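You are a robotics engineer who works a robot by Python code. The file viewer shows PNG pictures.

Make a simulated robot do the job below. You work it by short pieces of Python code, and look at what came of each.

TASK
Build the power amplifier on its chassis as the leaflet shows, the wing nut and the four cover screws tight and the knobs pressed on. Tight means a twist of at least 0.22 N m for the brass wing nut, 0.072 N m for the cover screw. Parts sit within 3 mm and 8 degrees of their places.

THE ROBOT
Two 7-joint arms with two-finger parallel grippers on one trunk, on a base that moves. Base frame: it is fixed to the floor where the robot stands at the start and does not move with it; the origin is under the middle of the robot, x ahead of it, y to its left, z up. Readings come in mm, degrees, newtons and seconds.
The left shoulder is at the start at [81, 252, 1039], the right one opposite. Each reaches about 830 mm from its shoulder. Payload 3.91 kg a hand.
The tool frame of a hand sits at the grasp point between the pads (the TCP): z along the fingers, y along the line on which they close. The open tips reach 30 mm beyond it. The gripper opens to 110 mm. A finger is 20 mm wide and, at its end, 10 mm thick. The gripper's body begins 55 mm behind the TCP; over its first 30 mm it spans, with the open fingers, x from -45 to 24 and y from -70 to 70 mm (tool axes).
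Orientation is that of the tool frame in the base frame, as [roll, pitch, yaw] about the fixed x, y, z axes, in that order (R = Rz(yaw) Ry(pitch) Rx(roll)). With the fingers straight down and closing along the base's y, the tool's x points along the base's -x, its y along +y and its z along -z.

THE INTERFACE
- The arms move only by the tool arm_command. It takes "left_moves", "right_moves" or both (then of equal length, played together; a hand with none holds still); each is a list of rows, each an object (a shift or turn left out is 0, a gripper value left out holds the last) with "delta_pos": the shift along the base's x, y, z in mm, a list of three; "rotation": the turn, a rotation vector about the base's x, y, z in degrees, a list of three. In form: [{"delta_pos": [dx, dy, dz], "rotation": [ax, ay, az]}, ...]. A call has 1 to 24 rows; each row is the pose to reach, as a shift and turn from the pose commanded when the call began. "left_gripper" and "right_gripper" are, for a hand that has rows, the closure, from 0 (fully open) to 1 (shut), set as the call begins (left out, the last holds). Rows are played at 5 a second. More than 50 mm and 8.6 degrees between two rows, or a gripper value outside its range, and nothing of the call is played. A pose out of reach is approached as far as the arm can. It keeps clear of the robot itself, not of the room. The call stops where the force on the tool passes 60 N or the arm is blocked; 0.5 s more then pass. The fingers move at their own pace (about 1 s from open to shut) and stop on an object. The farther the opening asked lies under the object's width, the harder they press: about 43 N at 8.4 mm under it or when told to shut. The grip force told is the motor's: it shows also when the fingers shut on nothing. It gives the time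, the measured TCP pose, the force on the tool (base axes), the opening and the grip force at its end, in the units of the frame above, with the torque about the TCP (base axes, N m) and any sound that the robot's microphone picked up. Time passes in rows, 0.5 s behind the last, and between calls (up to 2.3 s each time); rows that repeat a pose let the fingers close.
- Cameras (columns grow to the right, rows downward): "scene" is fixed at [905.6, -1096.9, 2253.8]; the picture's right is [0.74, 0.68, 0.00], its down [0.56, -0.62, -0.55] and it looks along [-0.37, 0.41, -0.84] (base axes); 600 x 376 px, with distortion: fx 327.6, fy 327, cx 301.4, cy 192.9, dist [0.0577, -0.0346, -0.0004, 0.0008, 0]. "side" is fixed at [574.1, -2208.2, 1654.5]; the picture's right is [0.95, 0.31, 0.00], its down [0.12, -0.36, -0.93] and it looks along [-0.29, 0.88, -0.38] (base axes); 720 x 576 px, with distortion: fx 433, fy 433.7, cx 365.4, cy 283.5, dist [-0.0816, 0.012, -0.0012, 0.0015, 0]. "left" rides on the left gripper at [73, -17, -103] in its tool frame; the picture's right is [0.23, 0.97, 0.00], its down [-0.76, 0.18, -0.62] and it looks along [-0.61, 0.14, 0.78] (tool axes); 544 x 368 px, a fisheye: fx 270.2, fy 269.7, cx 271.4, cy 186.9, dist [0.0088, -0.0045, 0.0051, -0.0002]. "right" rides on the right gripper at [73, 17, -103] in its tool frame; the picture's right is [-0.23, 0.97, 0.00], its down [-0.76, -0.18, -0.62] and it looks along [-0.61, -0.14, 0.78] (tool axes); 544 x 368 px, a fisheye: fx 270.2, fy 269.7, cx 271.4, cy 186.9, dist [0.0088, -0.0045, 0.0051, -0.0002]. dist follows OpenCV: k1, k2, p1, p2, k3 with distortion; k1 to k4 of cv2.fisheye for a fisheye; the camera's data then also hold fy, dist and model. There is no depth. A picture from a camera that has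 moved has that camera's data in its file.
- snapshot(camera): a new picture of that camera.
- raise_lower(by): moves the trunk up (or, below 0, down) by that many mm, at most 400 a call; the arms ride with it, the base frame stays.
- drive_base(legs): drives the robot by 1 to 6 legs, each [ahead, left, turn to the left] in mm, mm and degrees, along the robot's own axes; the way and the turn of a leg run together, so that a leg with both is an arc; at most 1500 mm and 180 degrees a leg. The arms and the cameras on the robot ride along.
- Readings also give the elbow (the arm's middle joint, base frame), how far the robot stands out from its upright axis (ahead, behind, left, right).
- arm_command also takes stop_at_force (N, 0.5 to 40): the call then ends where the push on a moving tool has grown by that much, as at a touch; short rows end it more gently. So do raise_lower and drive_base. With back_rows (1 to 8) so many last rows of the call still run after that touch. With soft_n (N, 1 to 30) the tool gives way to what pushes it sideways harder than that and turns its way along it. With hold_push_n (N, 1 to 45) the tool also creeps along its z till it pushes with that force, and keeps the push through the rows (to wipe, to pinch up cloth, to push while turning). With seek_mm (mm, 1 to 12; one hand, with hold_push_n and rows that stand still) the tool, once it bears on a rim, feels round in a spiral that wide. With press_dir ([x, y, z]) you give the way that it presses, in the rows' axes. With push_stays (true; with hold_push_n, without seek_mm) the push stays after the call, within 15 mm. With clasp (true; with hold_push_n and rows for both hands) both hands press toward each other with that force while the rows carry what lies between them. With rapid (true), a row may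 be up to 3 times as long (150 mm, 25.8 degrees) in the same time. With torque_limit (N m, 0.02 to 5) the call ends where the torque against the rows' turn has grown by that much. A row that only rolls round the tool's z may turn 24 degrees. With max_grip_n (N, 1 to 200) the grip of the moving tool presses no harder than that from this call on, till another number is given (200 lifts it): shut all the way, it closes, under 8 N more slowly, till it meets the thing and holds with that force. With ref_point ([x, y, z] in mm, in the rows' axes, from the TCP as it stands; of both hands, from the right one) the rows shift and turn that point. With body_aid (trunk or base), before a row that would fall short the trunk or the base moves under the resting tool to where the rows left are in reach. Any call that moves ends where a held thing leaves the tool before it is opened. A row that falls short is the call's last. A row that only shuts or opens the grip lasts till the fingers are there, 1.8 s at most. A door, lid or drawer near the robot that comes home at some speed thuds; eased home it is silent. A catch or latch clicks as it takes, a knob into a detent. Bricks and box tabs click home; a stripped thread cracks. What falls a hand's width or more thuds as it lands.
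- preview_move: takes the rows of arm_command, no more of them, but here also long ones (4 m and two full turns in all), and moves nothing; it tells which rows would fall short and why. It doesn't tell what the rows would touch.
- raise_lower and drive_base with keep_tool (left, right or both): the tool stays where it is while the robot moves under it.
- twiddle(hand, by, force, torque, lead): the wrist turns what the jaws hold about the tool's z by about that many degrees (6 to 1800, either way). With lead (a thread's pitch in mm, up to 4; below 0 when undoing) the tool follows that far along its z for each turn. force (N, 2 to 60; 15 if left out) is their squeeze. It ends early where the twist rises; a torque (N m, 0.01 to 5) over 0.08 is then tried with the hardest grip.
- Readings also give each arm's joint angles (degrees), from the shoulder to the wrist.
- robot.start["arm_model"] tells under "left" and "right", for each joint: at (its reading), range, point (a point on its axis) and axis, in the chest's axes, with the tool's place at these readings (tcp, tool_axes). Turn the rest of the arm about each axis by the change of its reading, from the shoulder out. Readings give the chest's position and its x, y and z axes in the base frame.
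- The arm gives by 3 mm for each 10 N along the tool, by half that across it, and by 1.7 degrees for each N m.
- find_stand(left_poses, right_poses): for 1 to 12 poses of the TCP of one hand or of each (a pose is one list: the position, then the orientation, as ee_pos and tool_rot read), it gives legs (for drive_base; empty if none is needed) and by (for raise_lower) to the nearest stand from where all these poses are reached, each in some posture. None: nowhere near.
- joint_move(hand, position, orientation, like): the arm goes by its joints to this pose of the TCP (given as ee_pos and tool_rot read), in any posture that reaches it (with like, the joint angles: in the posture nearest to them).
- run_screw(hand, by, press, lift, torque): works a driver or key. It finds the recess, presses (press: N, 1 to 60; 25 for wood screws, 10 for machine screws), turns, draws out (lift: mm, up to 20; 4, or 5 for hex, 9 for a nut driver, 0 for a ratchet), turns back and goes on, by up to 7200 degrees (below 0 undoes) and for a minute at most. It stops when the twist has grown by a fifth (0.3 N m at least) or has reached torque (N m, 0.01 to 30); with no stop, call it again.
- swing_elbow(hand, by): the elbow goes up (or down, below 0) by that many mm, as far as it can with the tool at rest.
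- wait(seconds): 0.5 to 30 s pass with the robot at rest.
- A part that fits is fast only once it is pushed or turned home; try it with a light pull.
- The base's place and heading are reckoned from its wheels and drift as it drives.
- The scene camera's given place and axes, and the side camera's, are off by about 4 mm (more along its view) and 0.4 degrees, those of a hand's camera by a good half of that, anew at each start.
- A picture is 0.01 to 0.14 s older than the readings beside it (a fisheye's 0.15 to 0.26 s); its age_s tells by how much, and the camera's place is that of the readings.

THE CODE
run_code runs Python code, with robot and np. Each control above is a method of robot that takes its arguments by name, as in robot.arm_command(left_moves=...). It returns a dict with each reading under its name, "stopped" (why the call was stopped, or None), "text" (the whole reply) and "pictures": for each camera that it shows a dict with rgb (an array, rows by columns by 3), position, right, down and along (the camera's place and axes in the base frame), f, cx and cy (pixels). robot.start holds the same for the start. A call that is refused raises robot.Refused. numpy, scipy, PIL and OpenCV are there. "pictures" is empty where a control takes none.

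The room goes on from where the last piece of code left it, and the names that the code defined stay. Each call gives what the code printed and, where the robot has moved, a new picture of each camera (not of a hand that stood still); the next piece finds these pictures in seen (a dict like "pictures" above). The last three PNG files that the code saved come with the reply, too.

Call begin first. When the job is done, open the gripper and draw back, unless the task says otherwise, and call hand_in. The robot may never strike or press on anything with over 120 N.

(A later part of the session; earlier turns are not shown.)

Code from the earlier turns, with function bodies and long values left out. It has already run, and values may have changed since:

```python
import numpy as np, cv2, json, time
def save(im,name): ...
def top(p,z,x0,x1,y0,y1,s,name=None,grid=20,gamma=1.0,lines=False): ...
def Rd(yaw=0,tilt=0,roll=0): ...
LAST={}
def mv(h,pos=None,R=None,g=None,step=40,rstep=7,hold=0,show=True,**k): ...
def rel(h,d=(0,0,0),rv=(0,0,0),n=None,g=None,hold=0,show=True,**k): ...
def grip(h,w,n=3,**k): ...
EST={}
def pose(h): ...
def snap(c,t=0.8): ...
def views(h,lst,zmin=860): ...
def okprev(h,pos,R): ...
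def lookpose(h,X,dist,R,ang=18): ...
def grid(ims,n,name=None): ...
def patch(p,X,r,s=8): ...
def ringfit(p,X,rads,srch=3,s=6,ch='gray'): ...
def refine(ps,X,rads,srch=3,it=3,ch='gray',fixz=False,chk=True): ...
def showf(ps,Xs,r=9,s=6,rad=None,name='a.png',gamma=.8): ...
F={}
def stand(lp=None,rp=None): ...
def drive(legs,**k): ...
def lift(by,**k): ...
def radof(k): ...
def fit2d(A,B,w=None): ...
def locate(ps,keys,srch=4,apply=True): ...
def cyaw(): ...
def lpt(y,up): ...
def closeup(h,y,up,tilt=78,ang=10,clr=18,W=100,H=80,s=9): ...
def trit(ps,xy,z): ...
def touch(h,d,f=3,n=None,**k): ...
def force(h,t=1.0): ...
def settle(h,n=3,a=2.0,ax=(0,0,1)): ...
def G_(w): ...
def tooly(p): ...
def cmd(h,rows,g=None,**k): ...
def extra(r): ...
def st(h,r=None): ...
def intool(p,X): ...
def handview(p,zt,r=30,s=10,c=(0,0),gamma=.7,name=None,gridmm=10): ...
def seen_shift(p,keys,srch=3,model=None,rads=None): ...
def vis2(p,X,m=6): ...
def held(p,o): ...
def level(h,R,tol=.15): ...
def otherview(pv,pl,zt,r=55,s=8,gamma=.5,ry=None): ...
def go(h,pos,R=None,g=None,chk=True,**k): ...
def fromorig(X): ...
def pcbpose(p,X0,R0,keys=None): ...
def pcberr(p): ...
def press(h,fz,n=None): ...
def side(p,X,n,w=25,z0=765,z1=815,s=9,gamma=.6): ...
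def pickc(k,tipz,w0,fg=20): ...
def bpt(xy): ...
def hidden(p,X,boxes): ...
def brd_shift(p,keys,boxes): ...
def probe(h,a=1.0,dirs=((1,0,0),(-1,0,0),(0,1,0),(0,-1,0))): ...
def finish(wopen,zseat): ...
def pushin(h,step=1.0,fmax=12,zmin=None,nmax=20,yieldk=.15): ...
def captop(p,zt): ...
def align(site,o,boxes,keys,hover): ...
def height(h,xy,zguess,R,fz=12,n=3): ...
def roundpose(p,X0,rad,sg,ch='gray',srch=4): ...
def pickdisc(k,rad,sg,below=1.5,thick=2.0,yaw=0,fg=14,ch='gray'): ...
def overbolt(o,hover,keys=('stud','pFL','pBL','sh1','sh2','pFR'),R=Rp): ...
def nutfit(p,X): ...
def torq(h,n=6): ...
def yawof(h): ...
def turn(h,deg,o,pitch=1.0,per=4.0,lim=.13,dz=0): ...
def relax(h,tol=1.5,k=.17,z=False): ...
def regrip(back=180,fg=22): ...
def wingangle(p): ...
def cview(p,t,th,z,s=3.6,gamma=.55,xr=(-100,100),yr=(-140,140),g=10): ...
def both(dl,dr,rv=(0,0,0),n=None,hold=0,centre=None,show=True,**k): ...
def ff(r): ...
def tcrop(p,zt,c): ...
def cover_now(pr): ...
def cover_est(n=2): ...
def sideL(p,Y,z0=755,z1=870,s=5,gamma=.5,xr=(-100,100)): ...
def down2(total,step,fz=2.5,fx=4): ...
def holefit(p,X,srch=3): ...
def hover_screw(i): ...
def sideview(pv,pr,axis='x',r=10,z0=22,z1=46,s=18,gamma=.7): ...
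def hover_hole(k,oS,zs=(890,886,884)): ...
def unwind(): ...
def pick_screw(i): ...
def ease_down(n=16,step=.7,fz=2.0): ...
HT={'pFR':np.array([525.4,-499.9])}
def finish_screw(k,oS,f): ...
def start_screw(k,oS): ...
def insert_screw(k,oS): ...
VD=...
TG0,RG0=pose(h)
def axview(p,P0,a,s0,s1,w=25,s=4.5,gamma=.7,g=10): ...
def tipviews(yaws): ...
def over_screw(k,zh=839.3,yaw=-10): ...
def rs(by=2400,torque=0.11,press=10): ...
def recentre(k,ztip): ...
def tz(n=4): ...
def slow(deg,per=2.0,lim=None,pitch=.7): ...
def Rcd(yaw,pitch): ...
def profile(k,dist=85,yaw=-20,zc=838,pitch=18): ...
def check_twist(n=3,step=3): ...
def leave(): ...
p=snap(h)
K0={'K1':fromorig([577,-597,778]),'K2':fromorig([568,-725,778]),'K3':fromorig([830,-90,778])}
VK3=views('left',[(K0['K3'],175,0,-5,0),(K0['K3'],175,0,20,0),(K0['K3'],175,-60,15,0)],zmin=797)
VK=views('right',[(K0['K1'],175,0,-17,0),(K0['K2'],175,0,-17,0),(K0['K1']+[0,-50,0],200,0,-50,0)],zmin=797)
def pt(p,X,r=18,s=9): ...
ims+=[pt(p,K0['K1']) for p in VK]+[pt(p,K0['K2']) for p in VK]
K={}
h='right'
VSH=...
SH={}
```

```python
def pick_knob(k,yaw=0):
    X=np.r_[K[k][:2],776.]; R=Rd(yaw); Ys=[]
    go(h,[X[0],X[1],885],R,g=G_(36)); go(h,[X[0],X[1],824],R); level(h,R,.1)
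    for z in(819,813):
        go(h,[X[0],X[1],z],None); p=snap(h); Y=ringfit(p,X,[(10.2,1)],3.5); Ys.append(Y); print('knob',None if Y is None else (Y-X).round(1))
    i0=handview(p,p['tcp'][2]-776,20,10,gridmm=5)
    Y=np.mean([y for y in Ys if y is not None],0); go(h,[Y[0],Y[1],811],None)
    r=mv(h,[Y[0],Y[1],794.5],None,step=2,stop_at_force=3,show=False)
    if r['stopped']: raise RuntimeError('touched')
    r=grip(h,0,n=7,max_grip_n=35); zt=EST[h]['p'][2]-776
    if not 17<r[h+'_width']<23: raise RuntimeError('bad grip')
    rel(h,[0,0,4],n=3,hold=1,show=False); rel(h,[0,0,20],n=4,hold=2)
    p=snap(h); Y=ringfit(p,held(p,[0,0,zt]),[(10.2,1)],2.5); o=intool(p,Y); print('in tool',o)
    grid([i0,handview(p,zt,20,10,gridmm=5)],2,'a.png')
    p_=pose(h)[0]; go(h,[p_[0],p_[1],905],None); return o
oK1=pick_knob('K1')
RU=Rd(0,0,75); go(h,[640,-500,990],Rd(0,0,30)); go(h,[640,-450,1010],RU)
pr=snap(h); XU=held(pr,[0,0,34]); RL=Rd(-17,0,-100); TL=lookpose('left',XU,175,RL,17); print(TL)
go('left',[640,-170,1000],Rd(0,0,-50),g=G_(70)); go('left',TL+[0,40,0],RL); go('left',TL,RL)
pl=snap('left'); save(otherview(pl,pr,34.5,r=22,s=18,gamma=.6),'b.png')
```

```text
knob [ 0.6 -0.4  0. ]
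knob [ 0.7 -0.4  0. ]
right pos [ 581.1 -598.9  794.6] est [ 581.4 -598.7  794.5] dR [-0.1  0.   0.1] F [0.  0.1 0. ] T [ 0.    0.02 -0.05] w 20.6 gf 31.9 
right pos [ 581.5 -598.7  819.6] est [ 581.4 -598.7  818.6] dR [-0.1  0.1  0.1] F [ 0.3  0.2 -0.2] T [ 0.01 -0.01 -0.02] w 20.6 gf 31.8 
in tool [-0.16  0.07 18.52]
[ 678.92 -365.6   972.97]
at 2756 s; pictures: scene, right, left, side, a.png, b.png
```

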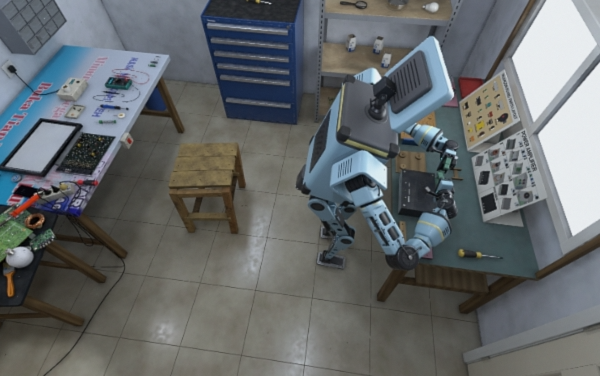

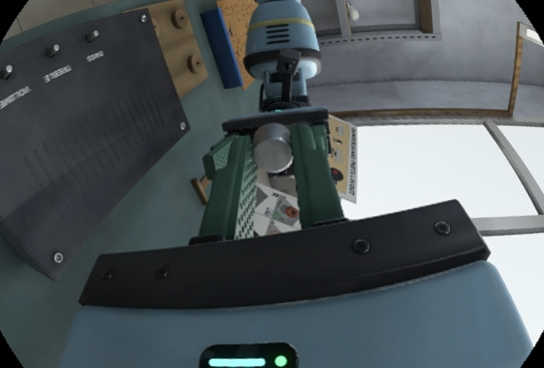

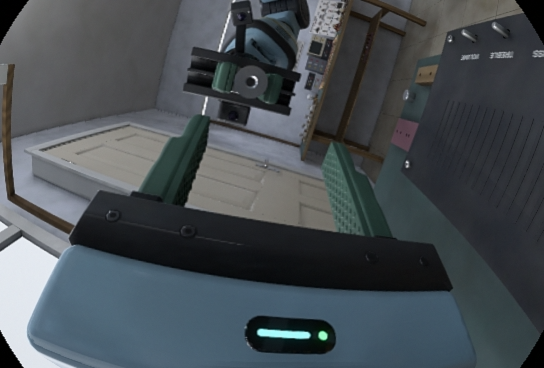

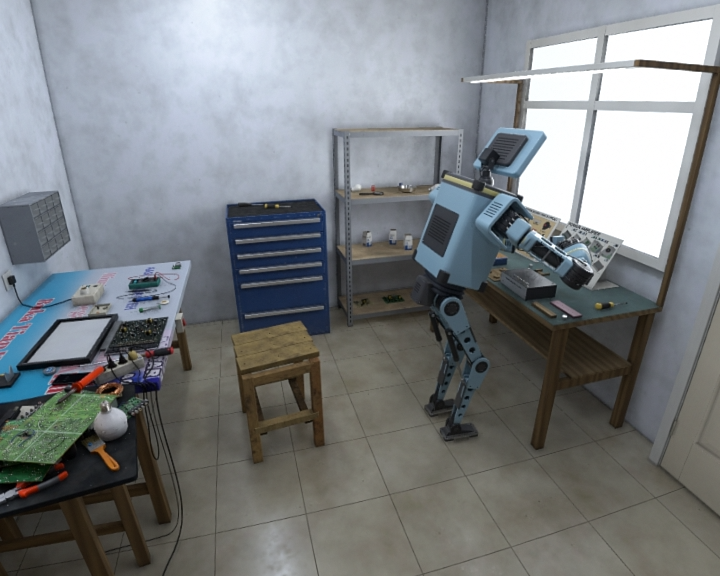

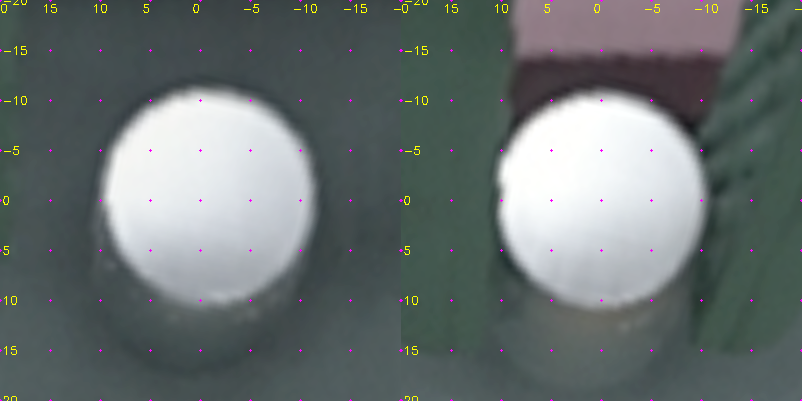

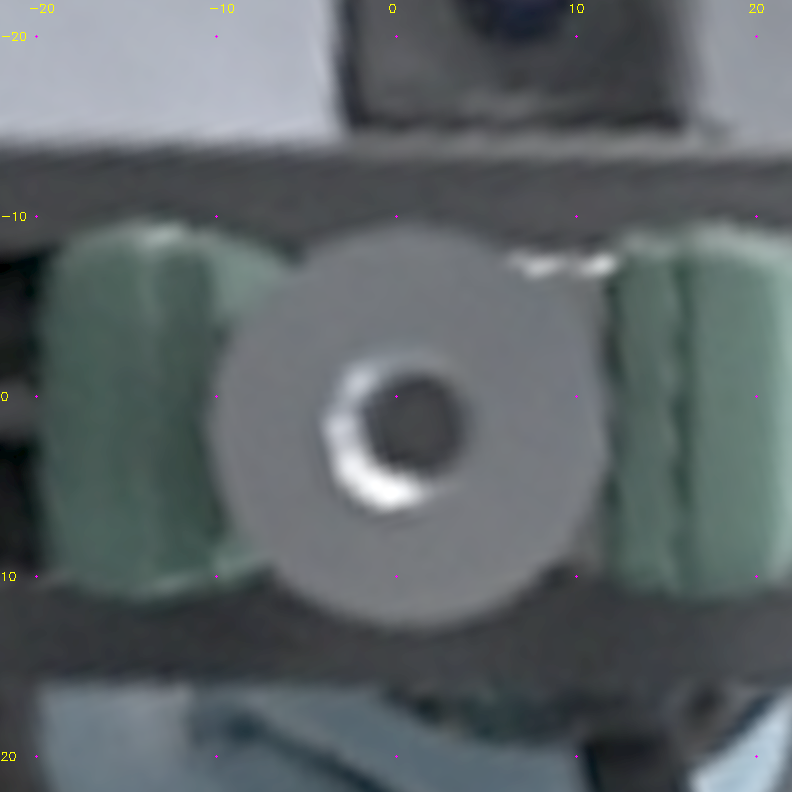

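```python
go('left',TL+[0,120,20],RL); go('left',[640,-60,1000],Rd(0))
go(h,[620,-470,980],Rd(0,0,30)); go(h,[560,-430,920],Rd(0))
SHM={k:np.r_[SH[k][:2]+[.2,0],846.8] for k in SH}
for k in HT: SHM[k]=np.r_[HT[k],837.6]
def over_shaft(k,o,keys):
    X=SHM[k]; R=Rd(0); ob=np.array([o[0],0,34.5]); off=R@ob; E=[]
    go(h,[X[0]-off[0],X[1]-off[1],915],R); level(h,R,.1); ps=[]
    for z in(908,898,890):
        p_=pose(h)[0]; go(h,[p_[0],p_[1],z],None); p=snap(h); ps.append(p); D={}
        for q in keys:
            if q==k and z<905: continue
            if vis2(p,SHM[q]):
                Y=ringfit(p,SHM[q],[(2.9,1)] if q[:2]=='sh' else [(4.0,1)],2.5)
                if Y is not None: D[q]=(Y-SHM[q])[:2]
        d=np.median(list(D.values()),0); E.append(held(p,ob)[:2]-X[:2]-d); print({q:v.round(1) for q,v in D.items()},'err',E[-1].round(1))
    e=np.mean(E,0); rel(h,[-e[0],-e[1],-6],n=3,hold=2)
    grid([handview(q,q['tcp'][2]-846.8,25,7,gridmm=5) for q in ps],3,'a.png')
over_shaft('sh2',oK1,['sh1','sh2','sh3'])
ease_down(14,step=1.0,fz=2.5)
```

```text
{'sh1': array([0.8, 0.6]), 'sh2': array([0.9, 0.4]), 'sh3': array([0.6, 0.8])} err [-0.9 -0.5]
{'sh1': array([0.9, 0.6]), 'sh3': array([0.5, 0.8])} err [-0.7 -0.8]
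{'sh1': array([1. , 0.4]), 'sh3': array([0.9, 0.7])} err [-0.6 -0.8]
right pos [ 532.1 -411.   885. ] est [ 533.5 -412.   884.1] dR [0.1 0.  0.1] F [ 0.5  0.2 -0.1] T [-0.01  0.02  0.03] w 20.6 gf 31.8 
z 883.0 [0.3 0.1 0.2]
z 882.1 [ 0.3 -0.2 -0.2]
z 881.1 [-0.4 -0.1  0.4]
z 880.1 [ 0.5 -0.3  0.5]
z 879.1 [ 0.5 -0.6  0.3]
z 878.1 [ 1.6 -0.2  0.8]
z 877.0 [ 0.8 -0.3  0.4]
z 876.0 [ 0.3 -0.1 -0.4]
z 875.0 [ 0.9 -1.8  0.5]
z 874.0 [ 0.2 -0.6  0. ]
z 873.0 [ 0.1 -0.1 -0.2]
z 872.0 [-0.2 -0.5  0.3]
z 871.0 [-0.1 -0.2 -0.4]
z 870.0 [-0.2  0.1 -0.2]
at 2788 s; pictures: scene, right, left, side, a.png
```

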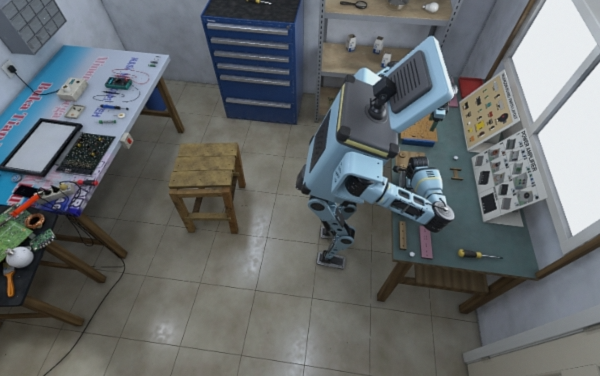

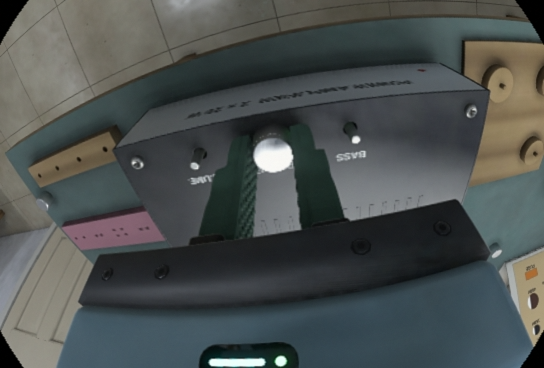

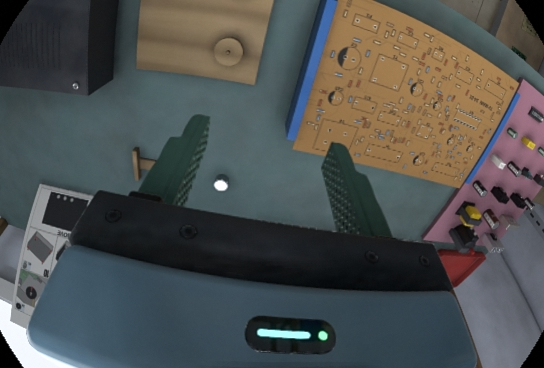

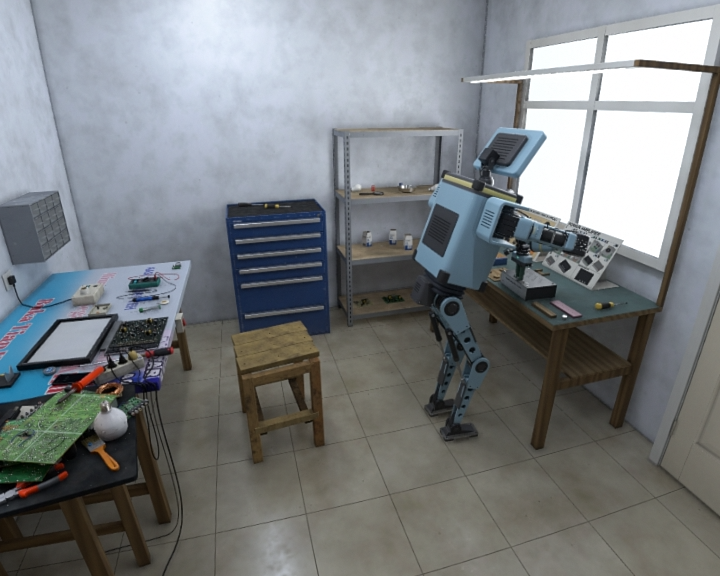

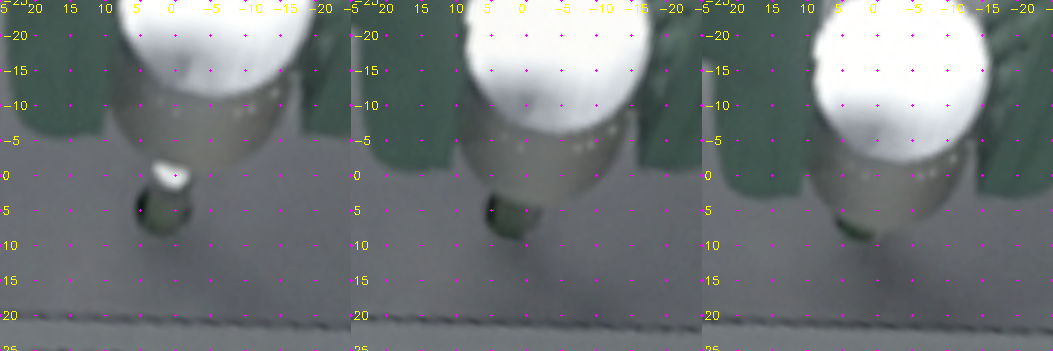

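```python
z=pushin(h,step=1.0,fmax=14,zmin=861)
p=snap(h); handview(p,18.5,20,10,gridmm=5,name='a.png')
```

```text
SOUND> heard: snap
cmd z 869.0 meas 868.5 [ 0.7 -0.3  2.2]
cmd z 868.0 meas 868.5 [ 0.6 -1.1  2.8]
cmd z 867.0 meas 868.5 [-0.1 -0.8  5.2]
cmd z 866.0 meas 868.5 [ 0.2 -1.6  8.1]
cmd z 865.0 meas 868.5 [-0.1 -1.8 10.7]
cmd z 864.0 meas 868.5 [-0.2 -2.  12.7]
cmd z 863.0 meas 868.5 [-0.5 -2.4 15.2]
at 2797 s; pictures: scene, side, a.png
```

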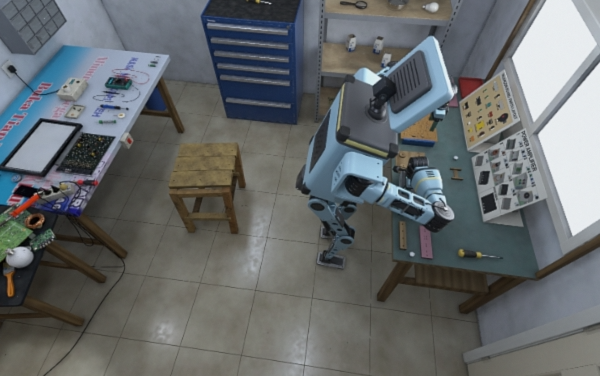

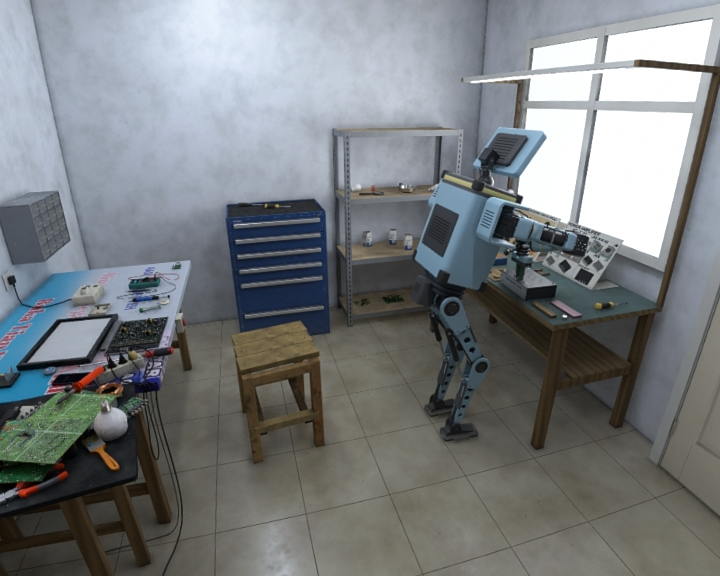

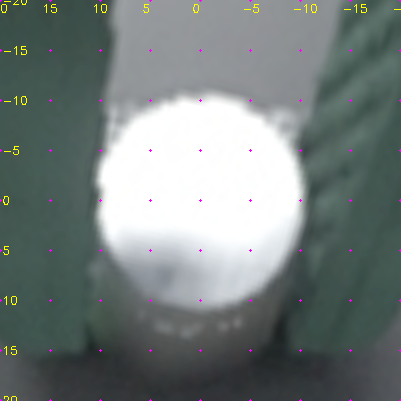

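```python
def release_knob():
    f=LAST[h+'_mean force']; r=rel(h,[0,0,f[2]*.33],n=3,hold=4)
    for i in range(4):
        r=rel(h,[0,0,.7],n=1,hold=4); f=r[h+'_mean force']
        if f[2]<-2.2: break
    held_=f[2]<-2.2; print('holds' if held_ else 'LOOSE')
    rel(h,[0,0,min(f[2]*.3,0)],n=1,hold=2,show=False)
    if not held_: raise RuntimeError('loose')
    grip(h,31,n=5,show=False); r=rel(h,[0,0,25],n=8,stop_at_force=4)
    if r['stopped']: raise RuntimeError('caught')
    p_=pose(h)[0]; go(h,[p_[0],p_[1],912],None)
release_knob()
oK2=pick_knob('K2')
```

```text
right pos [ 532.6 -412.   868.5] est [ 533.3 -413.3  868. ] dR [0.1 0.  0.1] F [-0.3  2.   3.6] T [-0.02 -0.06 -0.01] w 20.6 gf 32.5 
right pos [ 532.6 -412.   868.5] est [ 533.3 -413.3  868.7] dR [0.1 0.  0.1] F [-0.4  2.4  2.2] T [-0.04  0.04 -0.04] w 20.6 gf 32.1 
right pos [ 532.5 -412.1  868.5] est [ 533.3 -413.3  869.4] dR [0.1 0.  0.1] F [-0.5  2.9 -0.4] T [-0.01 -0.03  0.  ] w 20.6 gf 31.9 
right pos [ 532.5 -412.1  868.5] est [ 533.3 -413.3  870.1] dR [0.1 0.  0.1] F [-0.3  3.4 -2.5] T [ 0.02 -0.02 -0.04] w 20.6 gf 31.6 
holds
right pos [ 531.3 -412.5  895. ] est [ 533.3 -413.2  894.4] dR [ 0.2 -0.1  0.1] F [-0.4  0.4  1. ] T [-0.    0.01  0.  ] w 30.9 gf 0.0 
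knob [-0.1  0.4  0. ]
knob [-0.1  0.5  0. ]
right pos [ 572.1 -729.2  794.1] est [ 572.  -730.8  794.5] dR [-0.2  0.  -0.5] F [-0.1 -0.  -0.1] T [ 0.   -0.01 -0.02] w 20.8 gf 32.9 
right pos [ 570.1 -730.7  819.7] est [ 571.8 -730.8  818.6] dR [-0.2  0.1 -0.3] F [-0.2  0.5  0.1] T [-0.03 -0.01 -0.01] w 20.8 gf 32.6 
in tool [-0.4   0.14 18.47]
at 2824 s; pictures: scene, right, side, a.png
```

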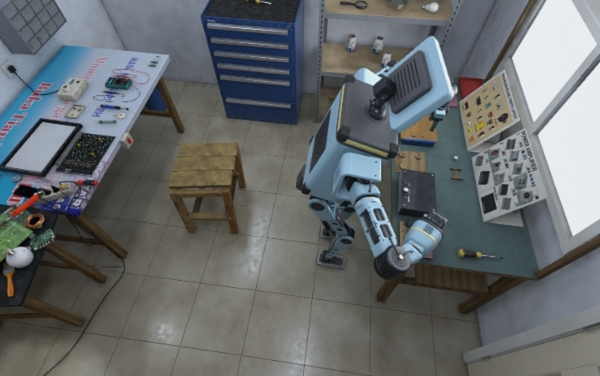

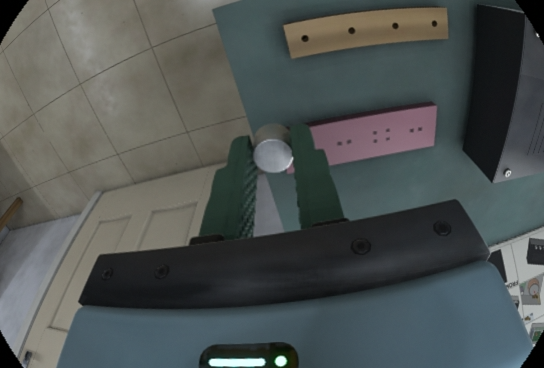

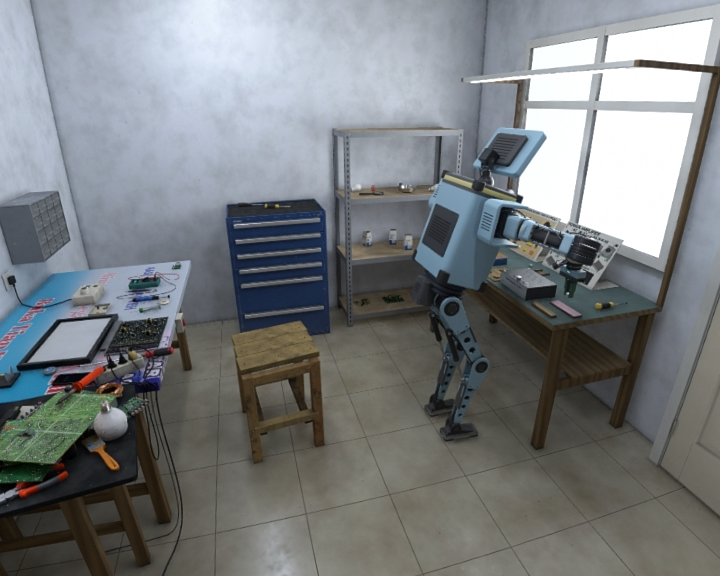

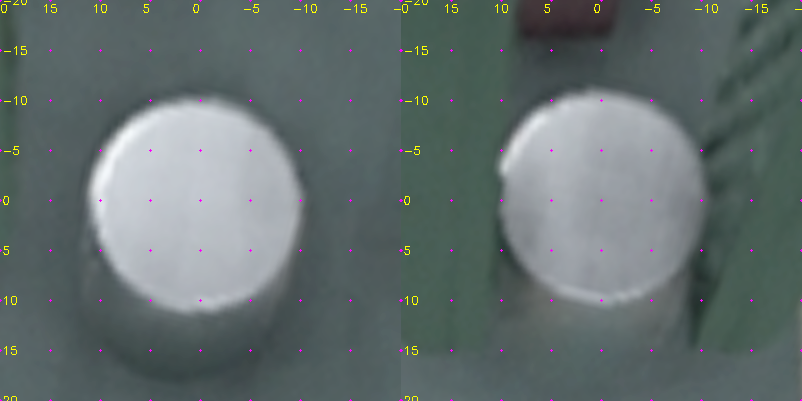

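```python
for k in('sh1','sh2','sh3'): SHM[k][:2]+=[.6,.5]
go(h,[560,-520,920],Rd(0))
over_shaft('sh3',oK2,['sh1','sh3','pFR'])
hit=ease_down(14,step=1.0,fz=2.5)
if EST[h]['p'][2]<872:
    z=pushin(h,step=1.0,fmax=11,zmin=862)
    release_knob()
```

```text
{'sh1': array([-0.1,  0.6]), 'sh3': array([-0.5,  0.8]), 'pFR': array([0.1, 0.4])} err [ 0.1 -0.9]
{'sh1': array([-0.3,  0.7]), 'pFR': array([0.1, 0.6])} err [-0.1 -0.5]
{'sh1': array([0.4, 0.3]), 'pFR': array([ 0.8, -0.3])} err [-0.4 -0.6]
right pos [ 531.4 -456.9  883.5] est [ 531.6 -457.2  884. ] dR [ 0.1  0.1 -0.1] F [ 0.2  0.2 -0.4] T [-0.02 -0.02  0.04] w 20.5 gf 33.3 
z 882.9 [-0.3 -0.  -0.3]
z 881.9 [ 0.2  0.1 -0.2]
z 880.9 [ 0.2  0.  -0.2]
z 879.9 [-0.1  0.  -0.1]
z 878.9 [ 0.3  0.1 -0.2]
z 877.8 [-0.3 -0.  -0.4]
z 876.8 [-0.1  0.2  0.1]
z 875.8 [ 0.3  0.3 -0.5]
z 874.8 [-0.1  0.2 -0.3]
z 873.8 [ 0.4 -0.4 -0. ]
z 872.8 [ 0.2 -0.   0. ]
z 871.8 [ 0.1  0.2 -0.1]
z 870.8 [-0.1  0.1 -0.1]
z 869.7 [-0.1 -0.3 -0.2]
  SOUND> heard: snap
cmd z 868.7 meas 868.4 [ 0.6 -0.2  2.5]
cmd z 867.7 meas 868.4 [-0.3  0.1  3.1]
cmd z 866.7 meas 868.4 [-0.3 -0.4  5.1]
cmd z 865.7 meas 868.4 [-0.2 -1.1  7.9]
cmd z 864.7 meas 868.4 [-0.5 -1.6 12.7]
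right pos [ 531.7 -458.4  868.4] est [ 531.4 -457.4  868.9] dR [-0.1  0.1  0.1] F [ 0.4  0.3 -0.2] T [-0.08 -0.01  0.1 ] w 20.5 gf 32.7 
right pos [ 531.7 -458.4  868.4] est [ 531.4 -457.4  869.6] dR [-0.1  0.1  0.1] F [-0.2  0.5 -0.5] T [-0.09 -0.03  0.1 ] w 20.5 gf 33.0 
right pos [ 531.7 -458.4  868.4] est [ 531.4 -457.4  870.3] dR [-0.1  0.1  0.1] F [-0.1  0.7 -3.3] T [-0.07  0.04  0.1 ] w 20.5 gf 33.1 
holds
right pos [ 531.4 -457.2  894.2] est [ 531.4 -457.4  894.3] dR [-0.1  0.1  0.1] F [0.6 0.8 0.7] T [-0.02 -0.02  0.02] w 30.6 gf 0.0
at 2861 s; pictures: scene, right, side, a.png
```

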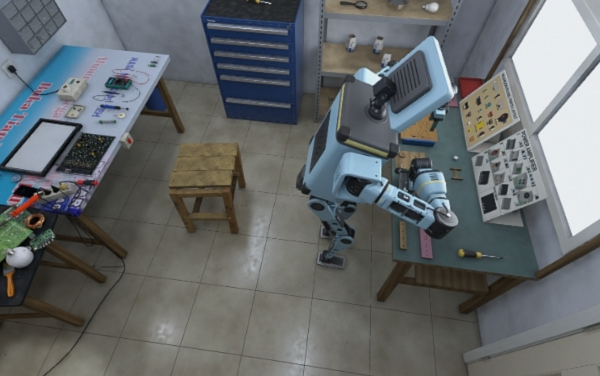

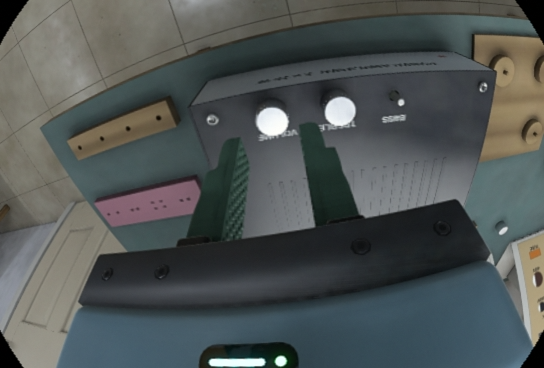

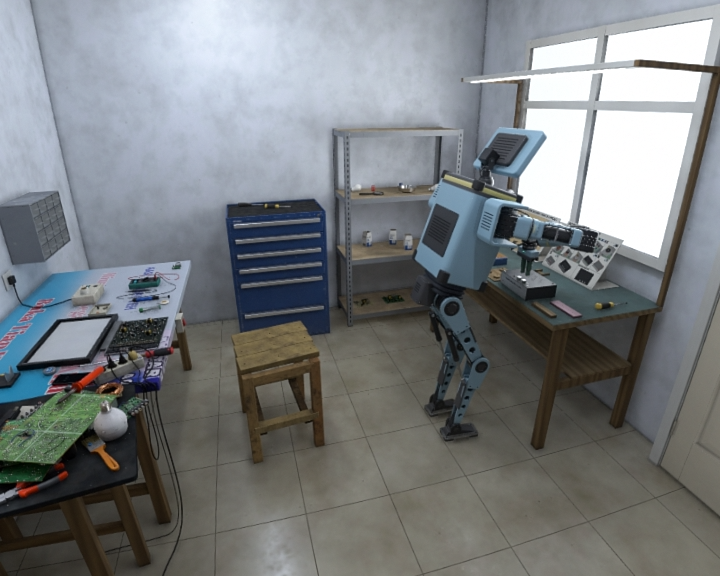

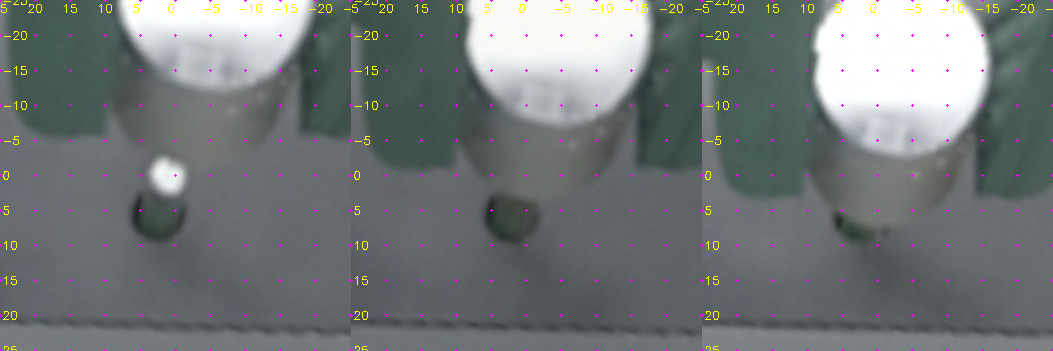

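```python
go('right',[600,-640,1020],Rd(0),g=G_(60))
h='left'
ok,t=okprev(h,[K['K3'][0],K['K3'][1],794],Rd(0)); print(ok,t[:250])
if not ok:
    go(h,[680,-90,1010],Rd(0)); lift(-100)
go(h,[780,-93,900],Rd(0))
oK3=pick_knob('K3')
```

```text
True every row is in reach
knob [ 0.4 -0.1  0. ]
knob [0.7 0.1 0. ]
left pos [837.3 -93.7 794.7] est [837.9 -93.  794.6] dR [-0.2 -0.3 -0.1] F [ 0.3  0.  -0.1] T [0.03 0.01 0.02] w 21.1 gf 32.7 
left pos [838.1 -93.2 819. ] est [837.9 -93.  818.6] dR [-0.3 -0.3 -0.1] F [-0.9  0.   0. ] T [-0.01  0.02  0.01] w 21.1 gf 32.8 
in tool [-0.33 -0.03 18.57]
at 2882 s; pictures: scene, right, left, side, a.png
```

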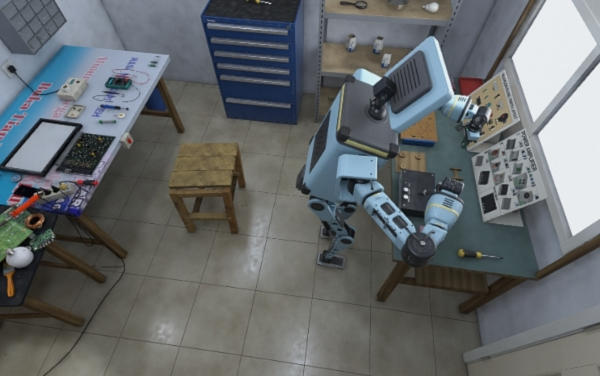

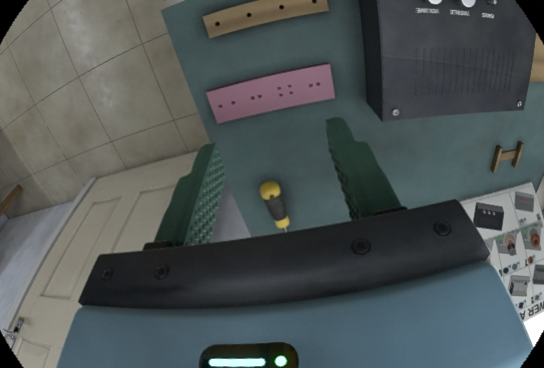

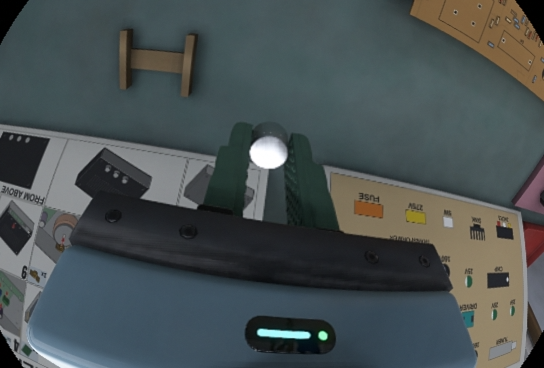

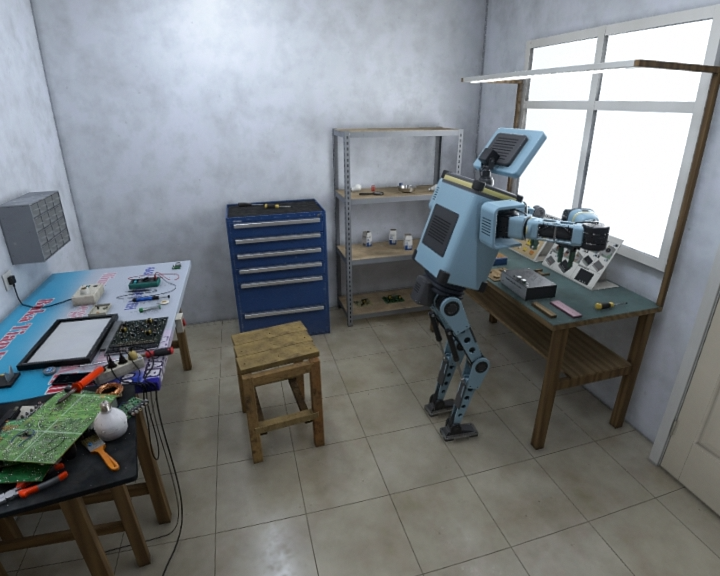

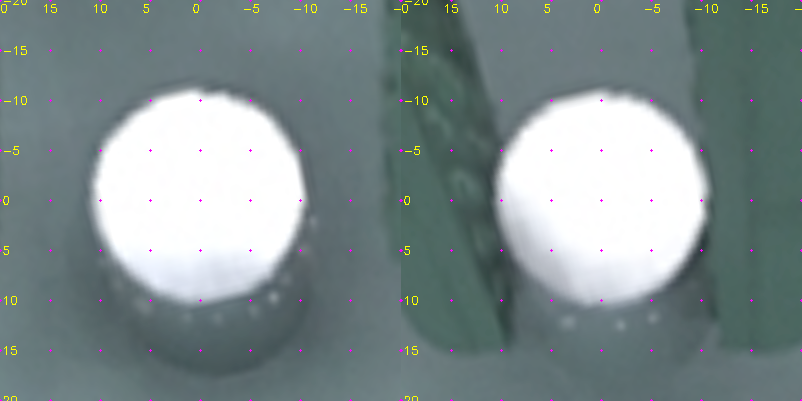

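```python
go(h,[640,-260,930],Rd(0)); go(h,[550,-360,925],Rd(0))
over_shaft('sh1',oK3,['sh1','pFL','pFR'])
hit=ease_down(14,step=1.0,fz=2.5)
if EST[h]['p'][2]<872:
    z=pushin(h,step=1.0,fmax=11,zmin=862)
    release_knob()
```

```text
{'sh1': array([-0.4, -0.5]), 'pFL': array([ 0. , -0.4]), 'pFR': array([-0.2,  0.3])} err [0.3 0.4]
{'pFL': array([0.2, 0.4]), 'pFR': array([-0.2,  1.1])} err [ 0.2 -0.2]
{'pFL': array([ 0.4, -0.7]), 'pFR': array([ 0.1, -0.5])} err [-0.3  0.8]
left pos [ 534.5 -368.   884.3] est [ 534.5 -367.3  884.1] dR [-0.1 -0.1 -0.1] F [-0.  -0.1 -0.3] T [-0.01 -0.04  0.  ] w 21.1 gf 33.5 
z 883.2 [0.  0.2 0.3]
z 882.2 [-0.1  0.1 -0.2]
z 881.1 [-0.4  0.3 -0.1]
z 880.1 [ 0.1 -0.1 -0.1]
z 879.2 [-0.   0.1 -0.4]
z 878.1 [ 0.1  0.  -0.1]
z 877.1 [-0.1  0.4 -0.2]
z 876.1 [-0.1  0.2  0. ]
z 875.1 [-0.1 -0.1  0. ]
z 874.1 [0.1 0.1 0.2]
z 873.1 [0.  0.2 0.1]
z 872.1 [ 0.3 -0.  -0.2]
z 871.2 [-0.   0.5 -0.1]
z 870.2 [-0.   0.3  0. ]
cmd z 869.1 meas 868.2 [-0.2  0.1 -0.1]
cmd z 868.1 meas 867.5 [ 0.2 -0.  -0.2]
  SOUND> heard: snap
cmd z 867.1 meas 867.8 [1.8 0.6 3. ]
cmd z 866.1 meas 867.8 [2.4 1.1 5.1]
cmd z 865.1 meas 867.8 [-0.1  1.   7.6]
cmd z 864.1 meas 867.8 [-0.1  1.6 10.4]
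cmd z 863.1 meas 867.8 [-0.4  1.9 12.3]
left pos [ 535.  -366.5  867.8] est [ 535.3 -366.7  867.2] dR [0.1 0.2 0.2] F [0.  0.7 2.2] T [-0.01 -0.   -0.02] w 21.1 gf 32.5 
left pos [ 535.  -366.5  867.8] est [ 535.3 -366.7  867.9] dR [0.1 0.2 0.2] F [0.3 0.2 2.9] T [-0.08 -0.03 -0.04] w 21.1 gf 33.2 
left pos [ 534.9 -366.5  867.8] est [ 535.3 -366.7  868.6] dR [0.  0.2 0.2] F [ 0.5 -2.7 -0.3] T [-0.09 -0.03 -0.03] w 21.1 gf 32.7 
left pos [ 535.  -366.5  867.8] est [ 535.3 -366.7  869.3] dR [0.1 0.2 0.2] F [ 0.1 -0.6 -2.8] T [-0.05 -0.02 -0.07] w 21.1 gf 32.8 
holds
left pos [ 534.1 -366.9  893.6] est [ 535.2 -366.7  893.4] dR [0.  0.2 0.2] F [-0.3  0.2  0.2] T [-0.02  0.06 -0.01] w 31.4 gf 0.2
at 2924 s; pictures: scene, left, side, a.png
```

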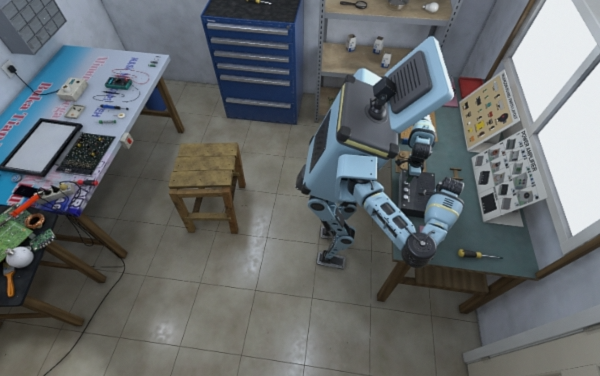

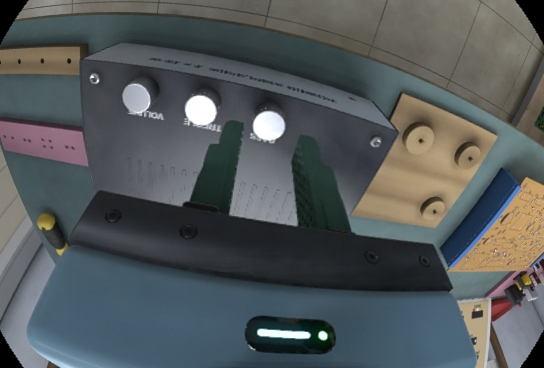

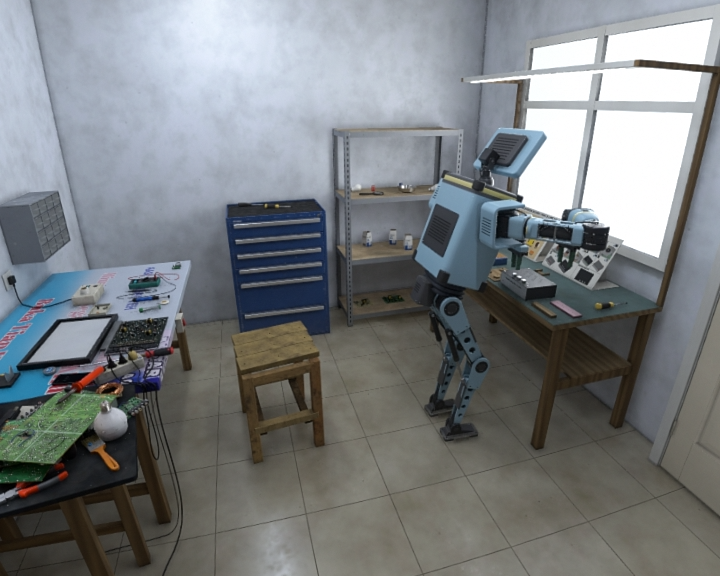

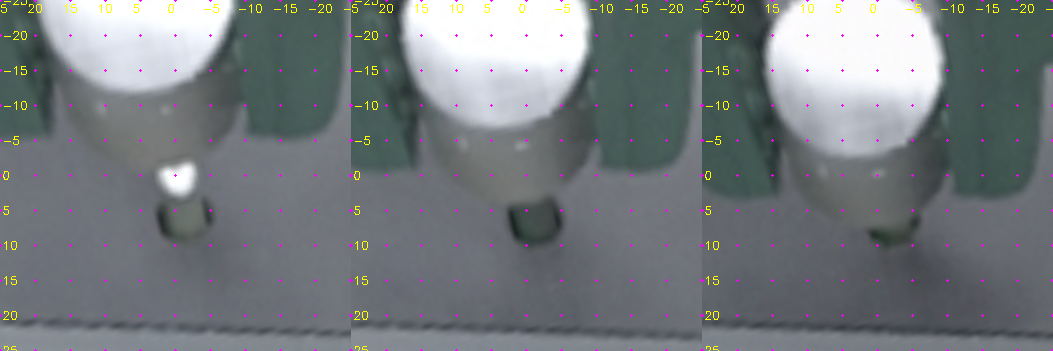

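```python
def hz(xy,z0):
    go(h,[xy[0],xy[1],895],Rd(0),g=G_(4)); go(h,[xy[0],xy[1],z0+33],None); zs=[]
    for i in range(14):
        r=rel(h,[0,0,-.7],n=1,hold=3,show=False); f=r[h+'_mean force'][2]
        if f>1.2: zs.append(EST[h]['p'][2]+f*.35-30)
        if f>4: break
    rel(h,[0,0,10],n=2,hold=1,show=False); go(h,[xy[0],xy[1],895],None); return np.mean(zs)
go(h,[590,-340,912],Rd(0))
for k,d in(('pFL',(32,-6)),('pBL',(-32,-6))):
    a=hz(HT[k],838.5); b=hz(HT[k]+d,834); print(k,'head %.1f cover %.1f diff %.1f'%(a,b,a-b))
go(h,[640,-100,1000],Rd(0),g=G_(100))
h='right'; go(h,[600,-520,920],Rd(0))
for k,d in(('pBR',(-32,6)),('pFR',(32,4))):
    a=hz(HT[k],838.5); b=hz(HT[k]+d,834); print(k,'head %.1f cover %.1f diff %.1f'%(a,b,a-b))
go(h,[620,-480,960],Rd(0),g=G_(100))
```

```text
pFL head 837.5 cover 833.9 diff 3.7
pBL head 837.7 cover 833.9 diff 3.8
pBR head 837.7 cover 834.0 diff 3.6
pFR head 837.7 cover 834.0 diff 3.7
at 3011 s; pictures: scene, right, left, side
```

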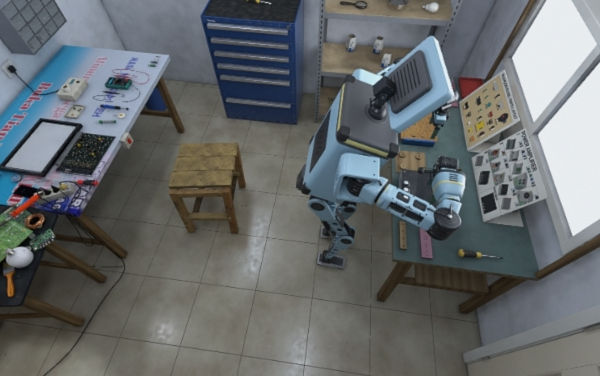

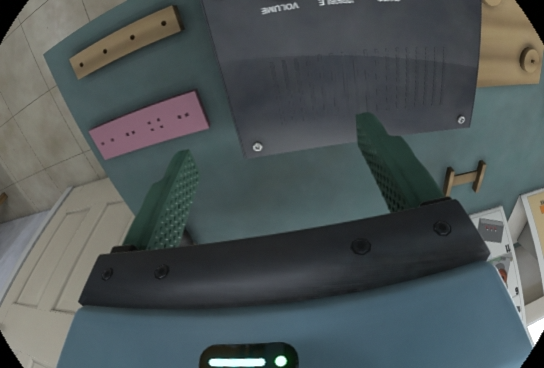

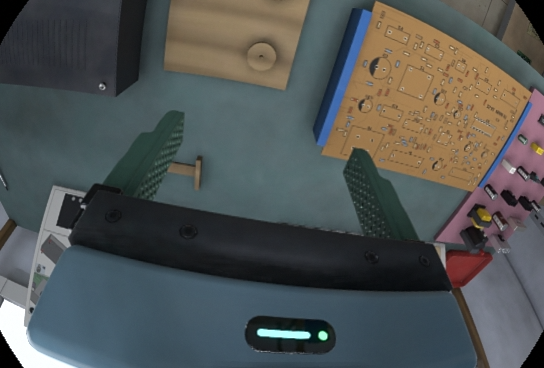

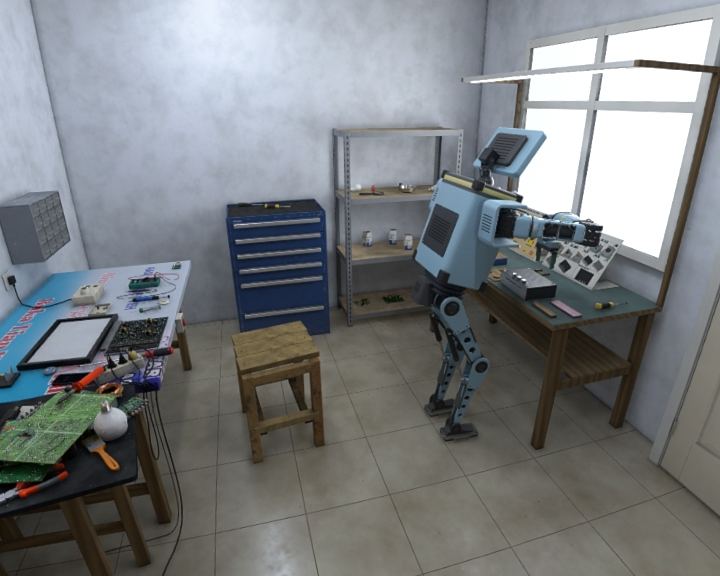

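```python
V=views(h,[(np.array([602,-395,834]),270,0,-15,0)],zmin=880)
top(V[0],834,490,715,-545,-245,3.4,name='a.png',grid=0,gamma=.8)
go('right',[580,-660,1050],Rd(0),g=0.0); go('left',[580,-140,1050],Rd(0),g=0.0)
drive([[-150,0,0]])
st('left'); st('right')
now=robot.snapshot(camera='scene')['pictures']['scene']['rgb']; s0=robot.start['pictures']['scene']['rgb']
now2=robot.snapshot(camera='side')['pictures']['side']['rgb']; s2=robot.start['pictures']['side']['rgb']
save(np.hstack([cv2.resize(i[60:320,370:580],None,fx=3,fy=3,interpolation=cv2.INTER_CUBIC) for i in(s0,now)]),'b.png')
```

```text
base [  65.13 -402.05] 0.3999999999999986 stop None
left pos [ 428.1 -139.6 1049.9] est [ 428.1 -139.6 1049.9] dR [-0.1 -0.2  0.2] F [ 0.1 -0.1  0.1] T [-0.01  0.01 -0.01] w 109.7 gf 0.1 
right pos [ 428.4 -659.2 1049.1] est [ 428.4 -659.2 1049.1] dR [ 0.   0.2 -0.1] F [ 0.1 -0.   0. ] T [ 0.01 -0.01  0.01] w 110.0 gf 0.1
at 3020 s; pictures: scene, right, left, side, a.png, b.png
```

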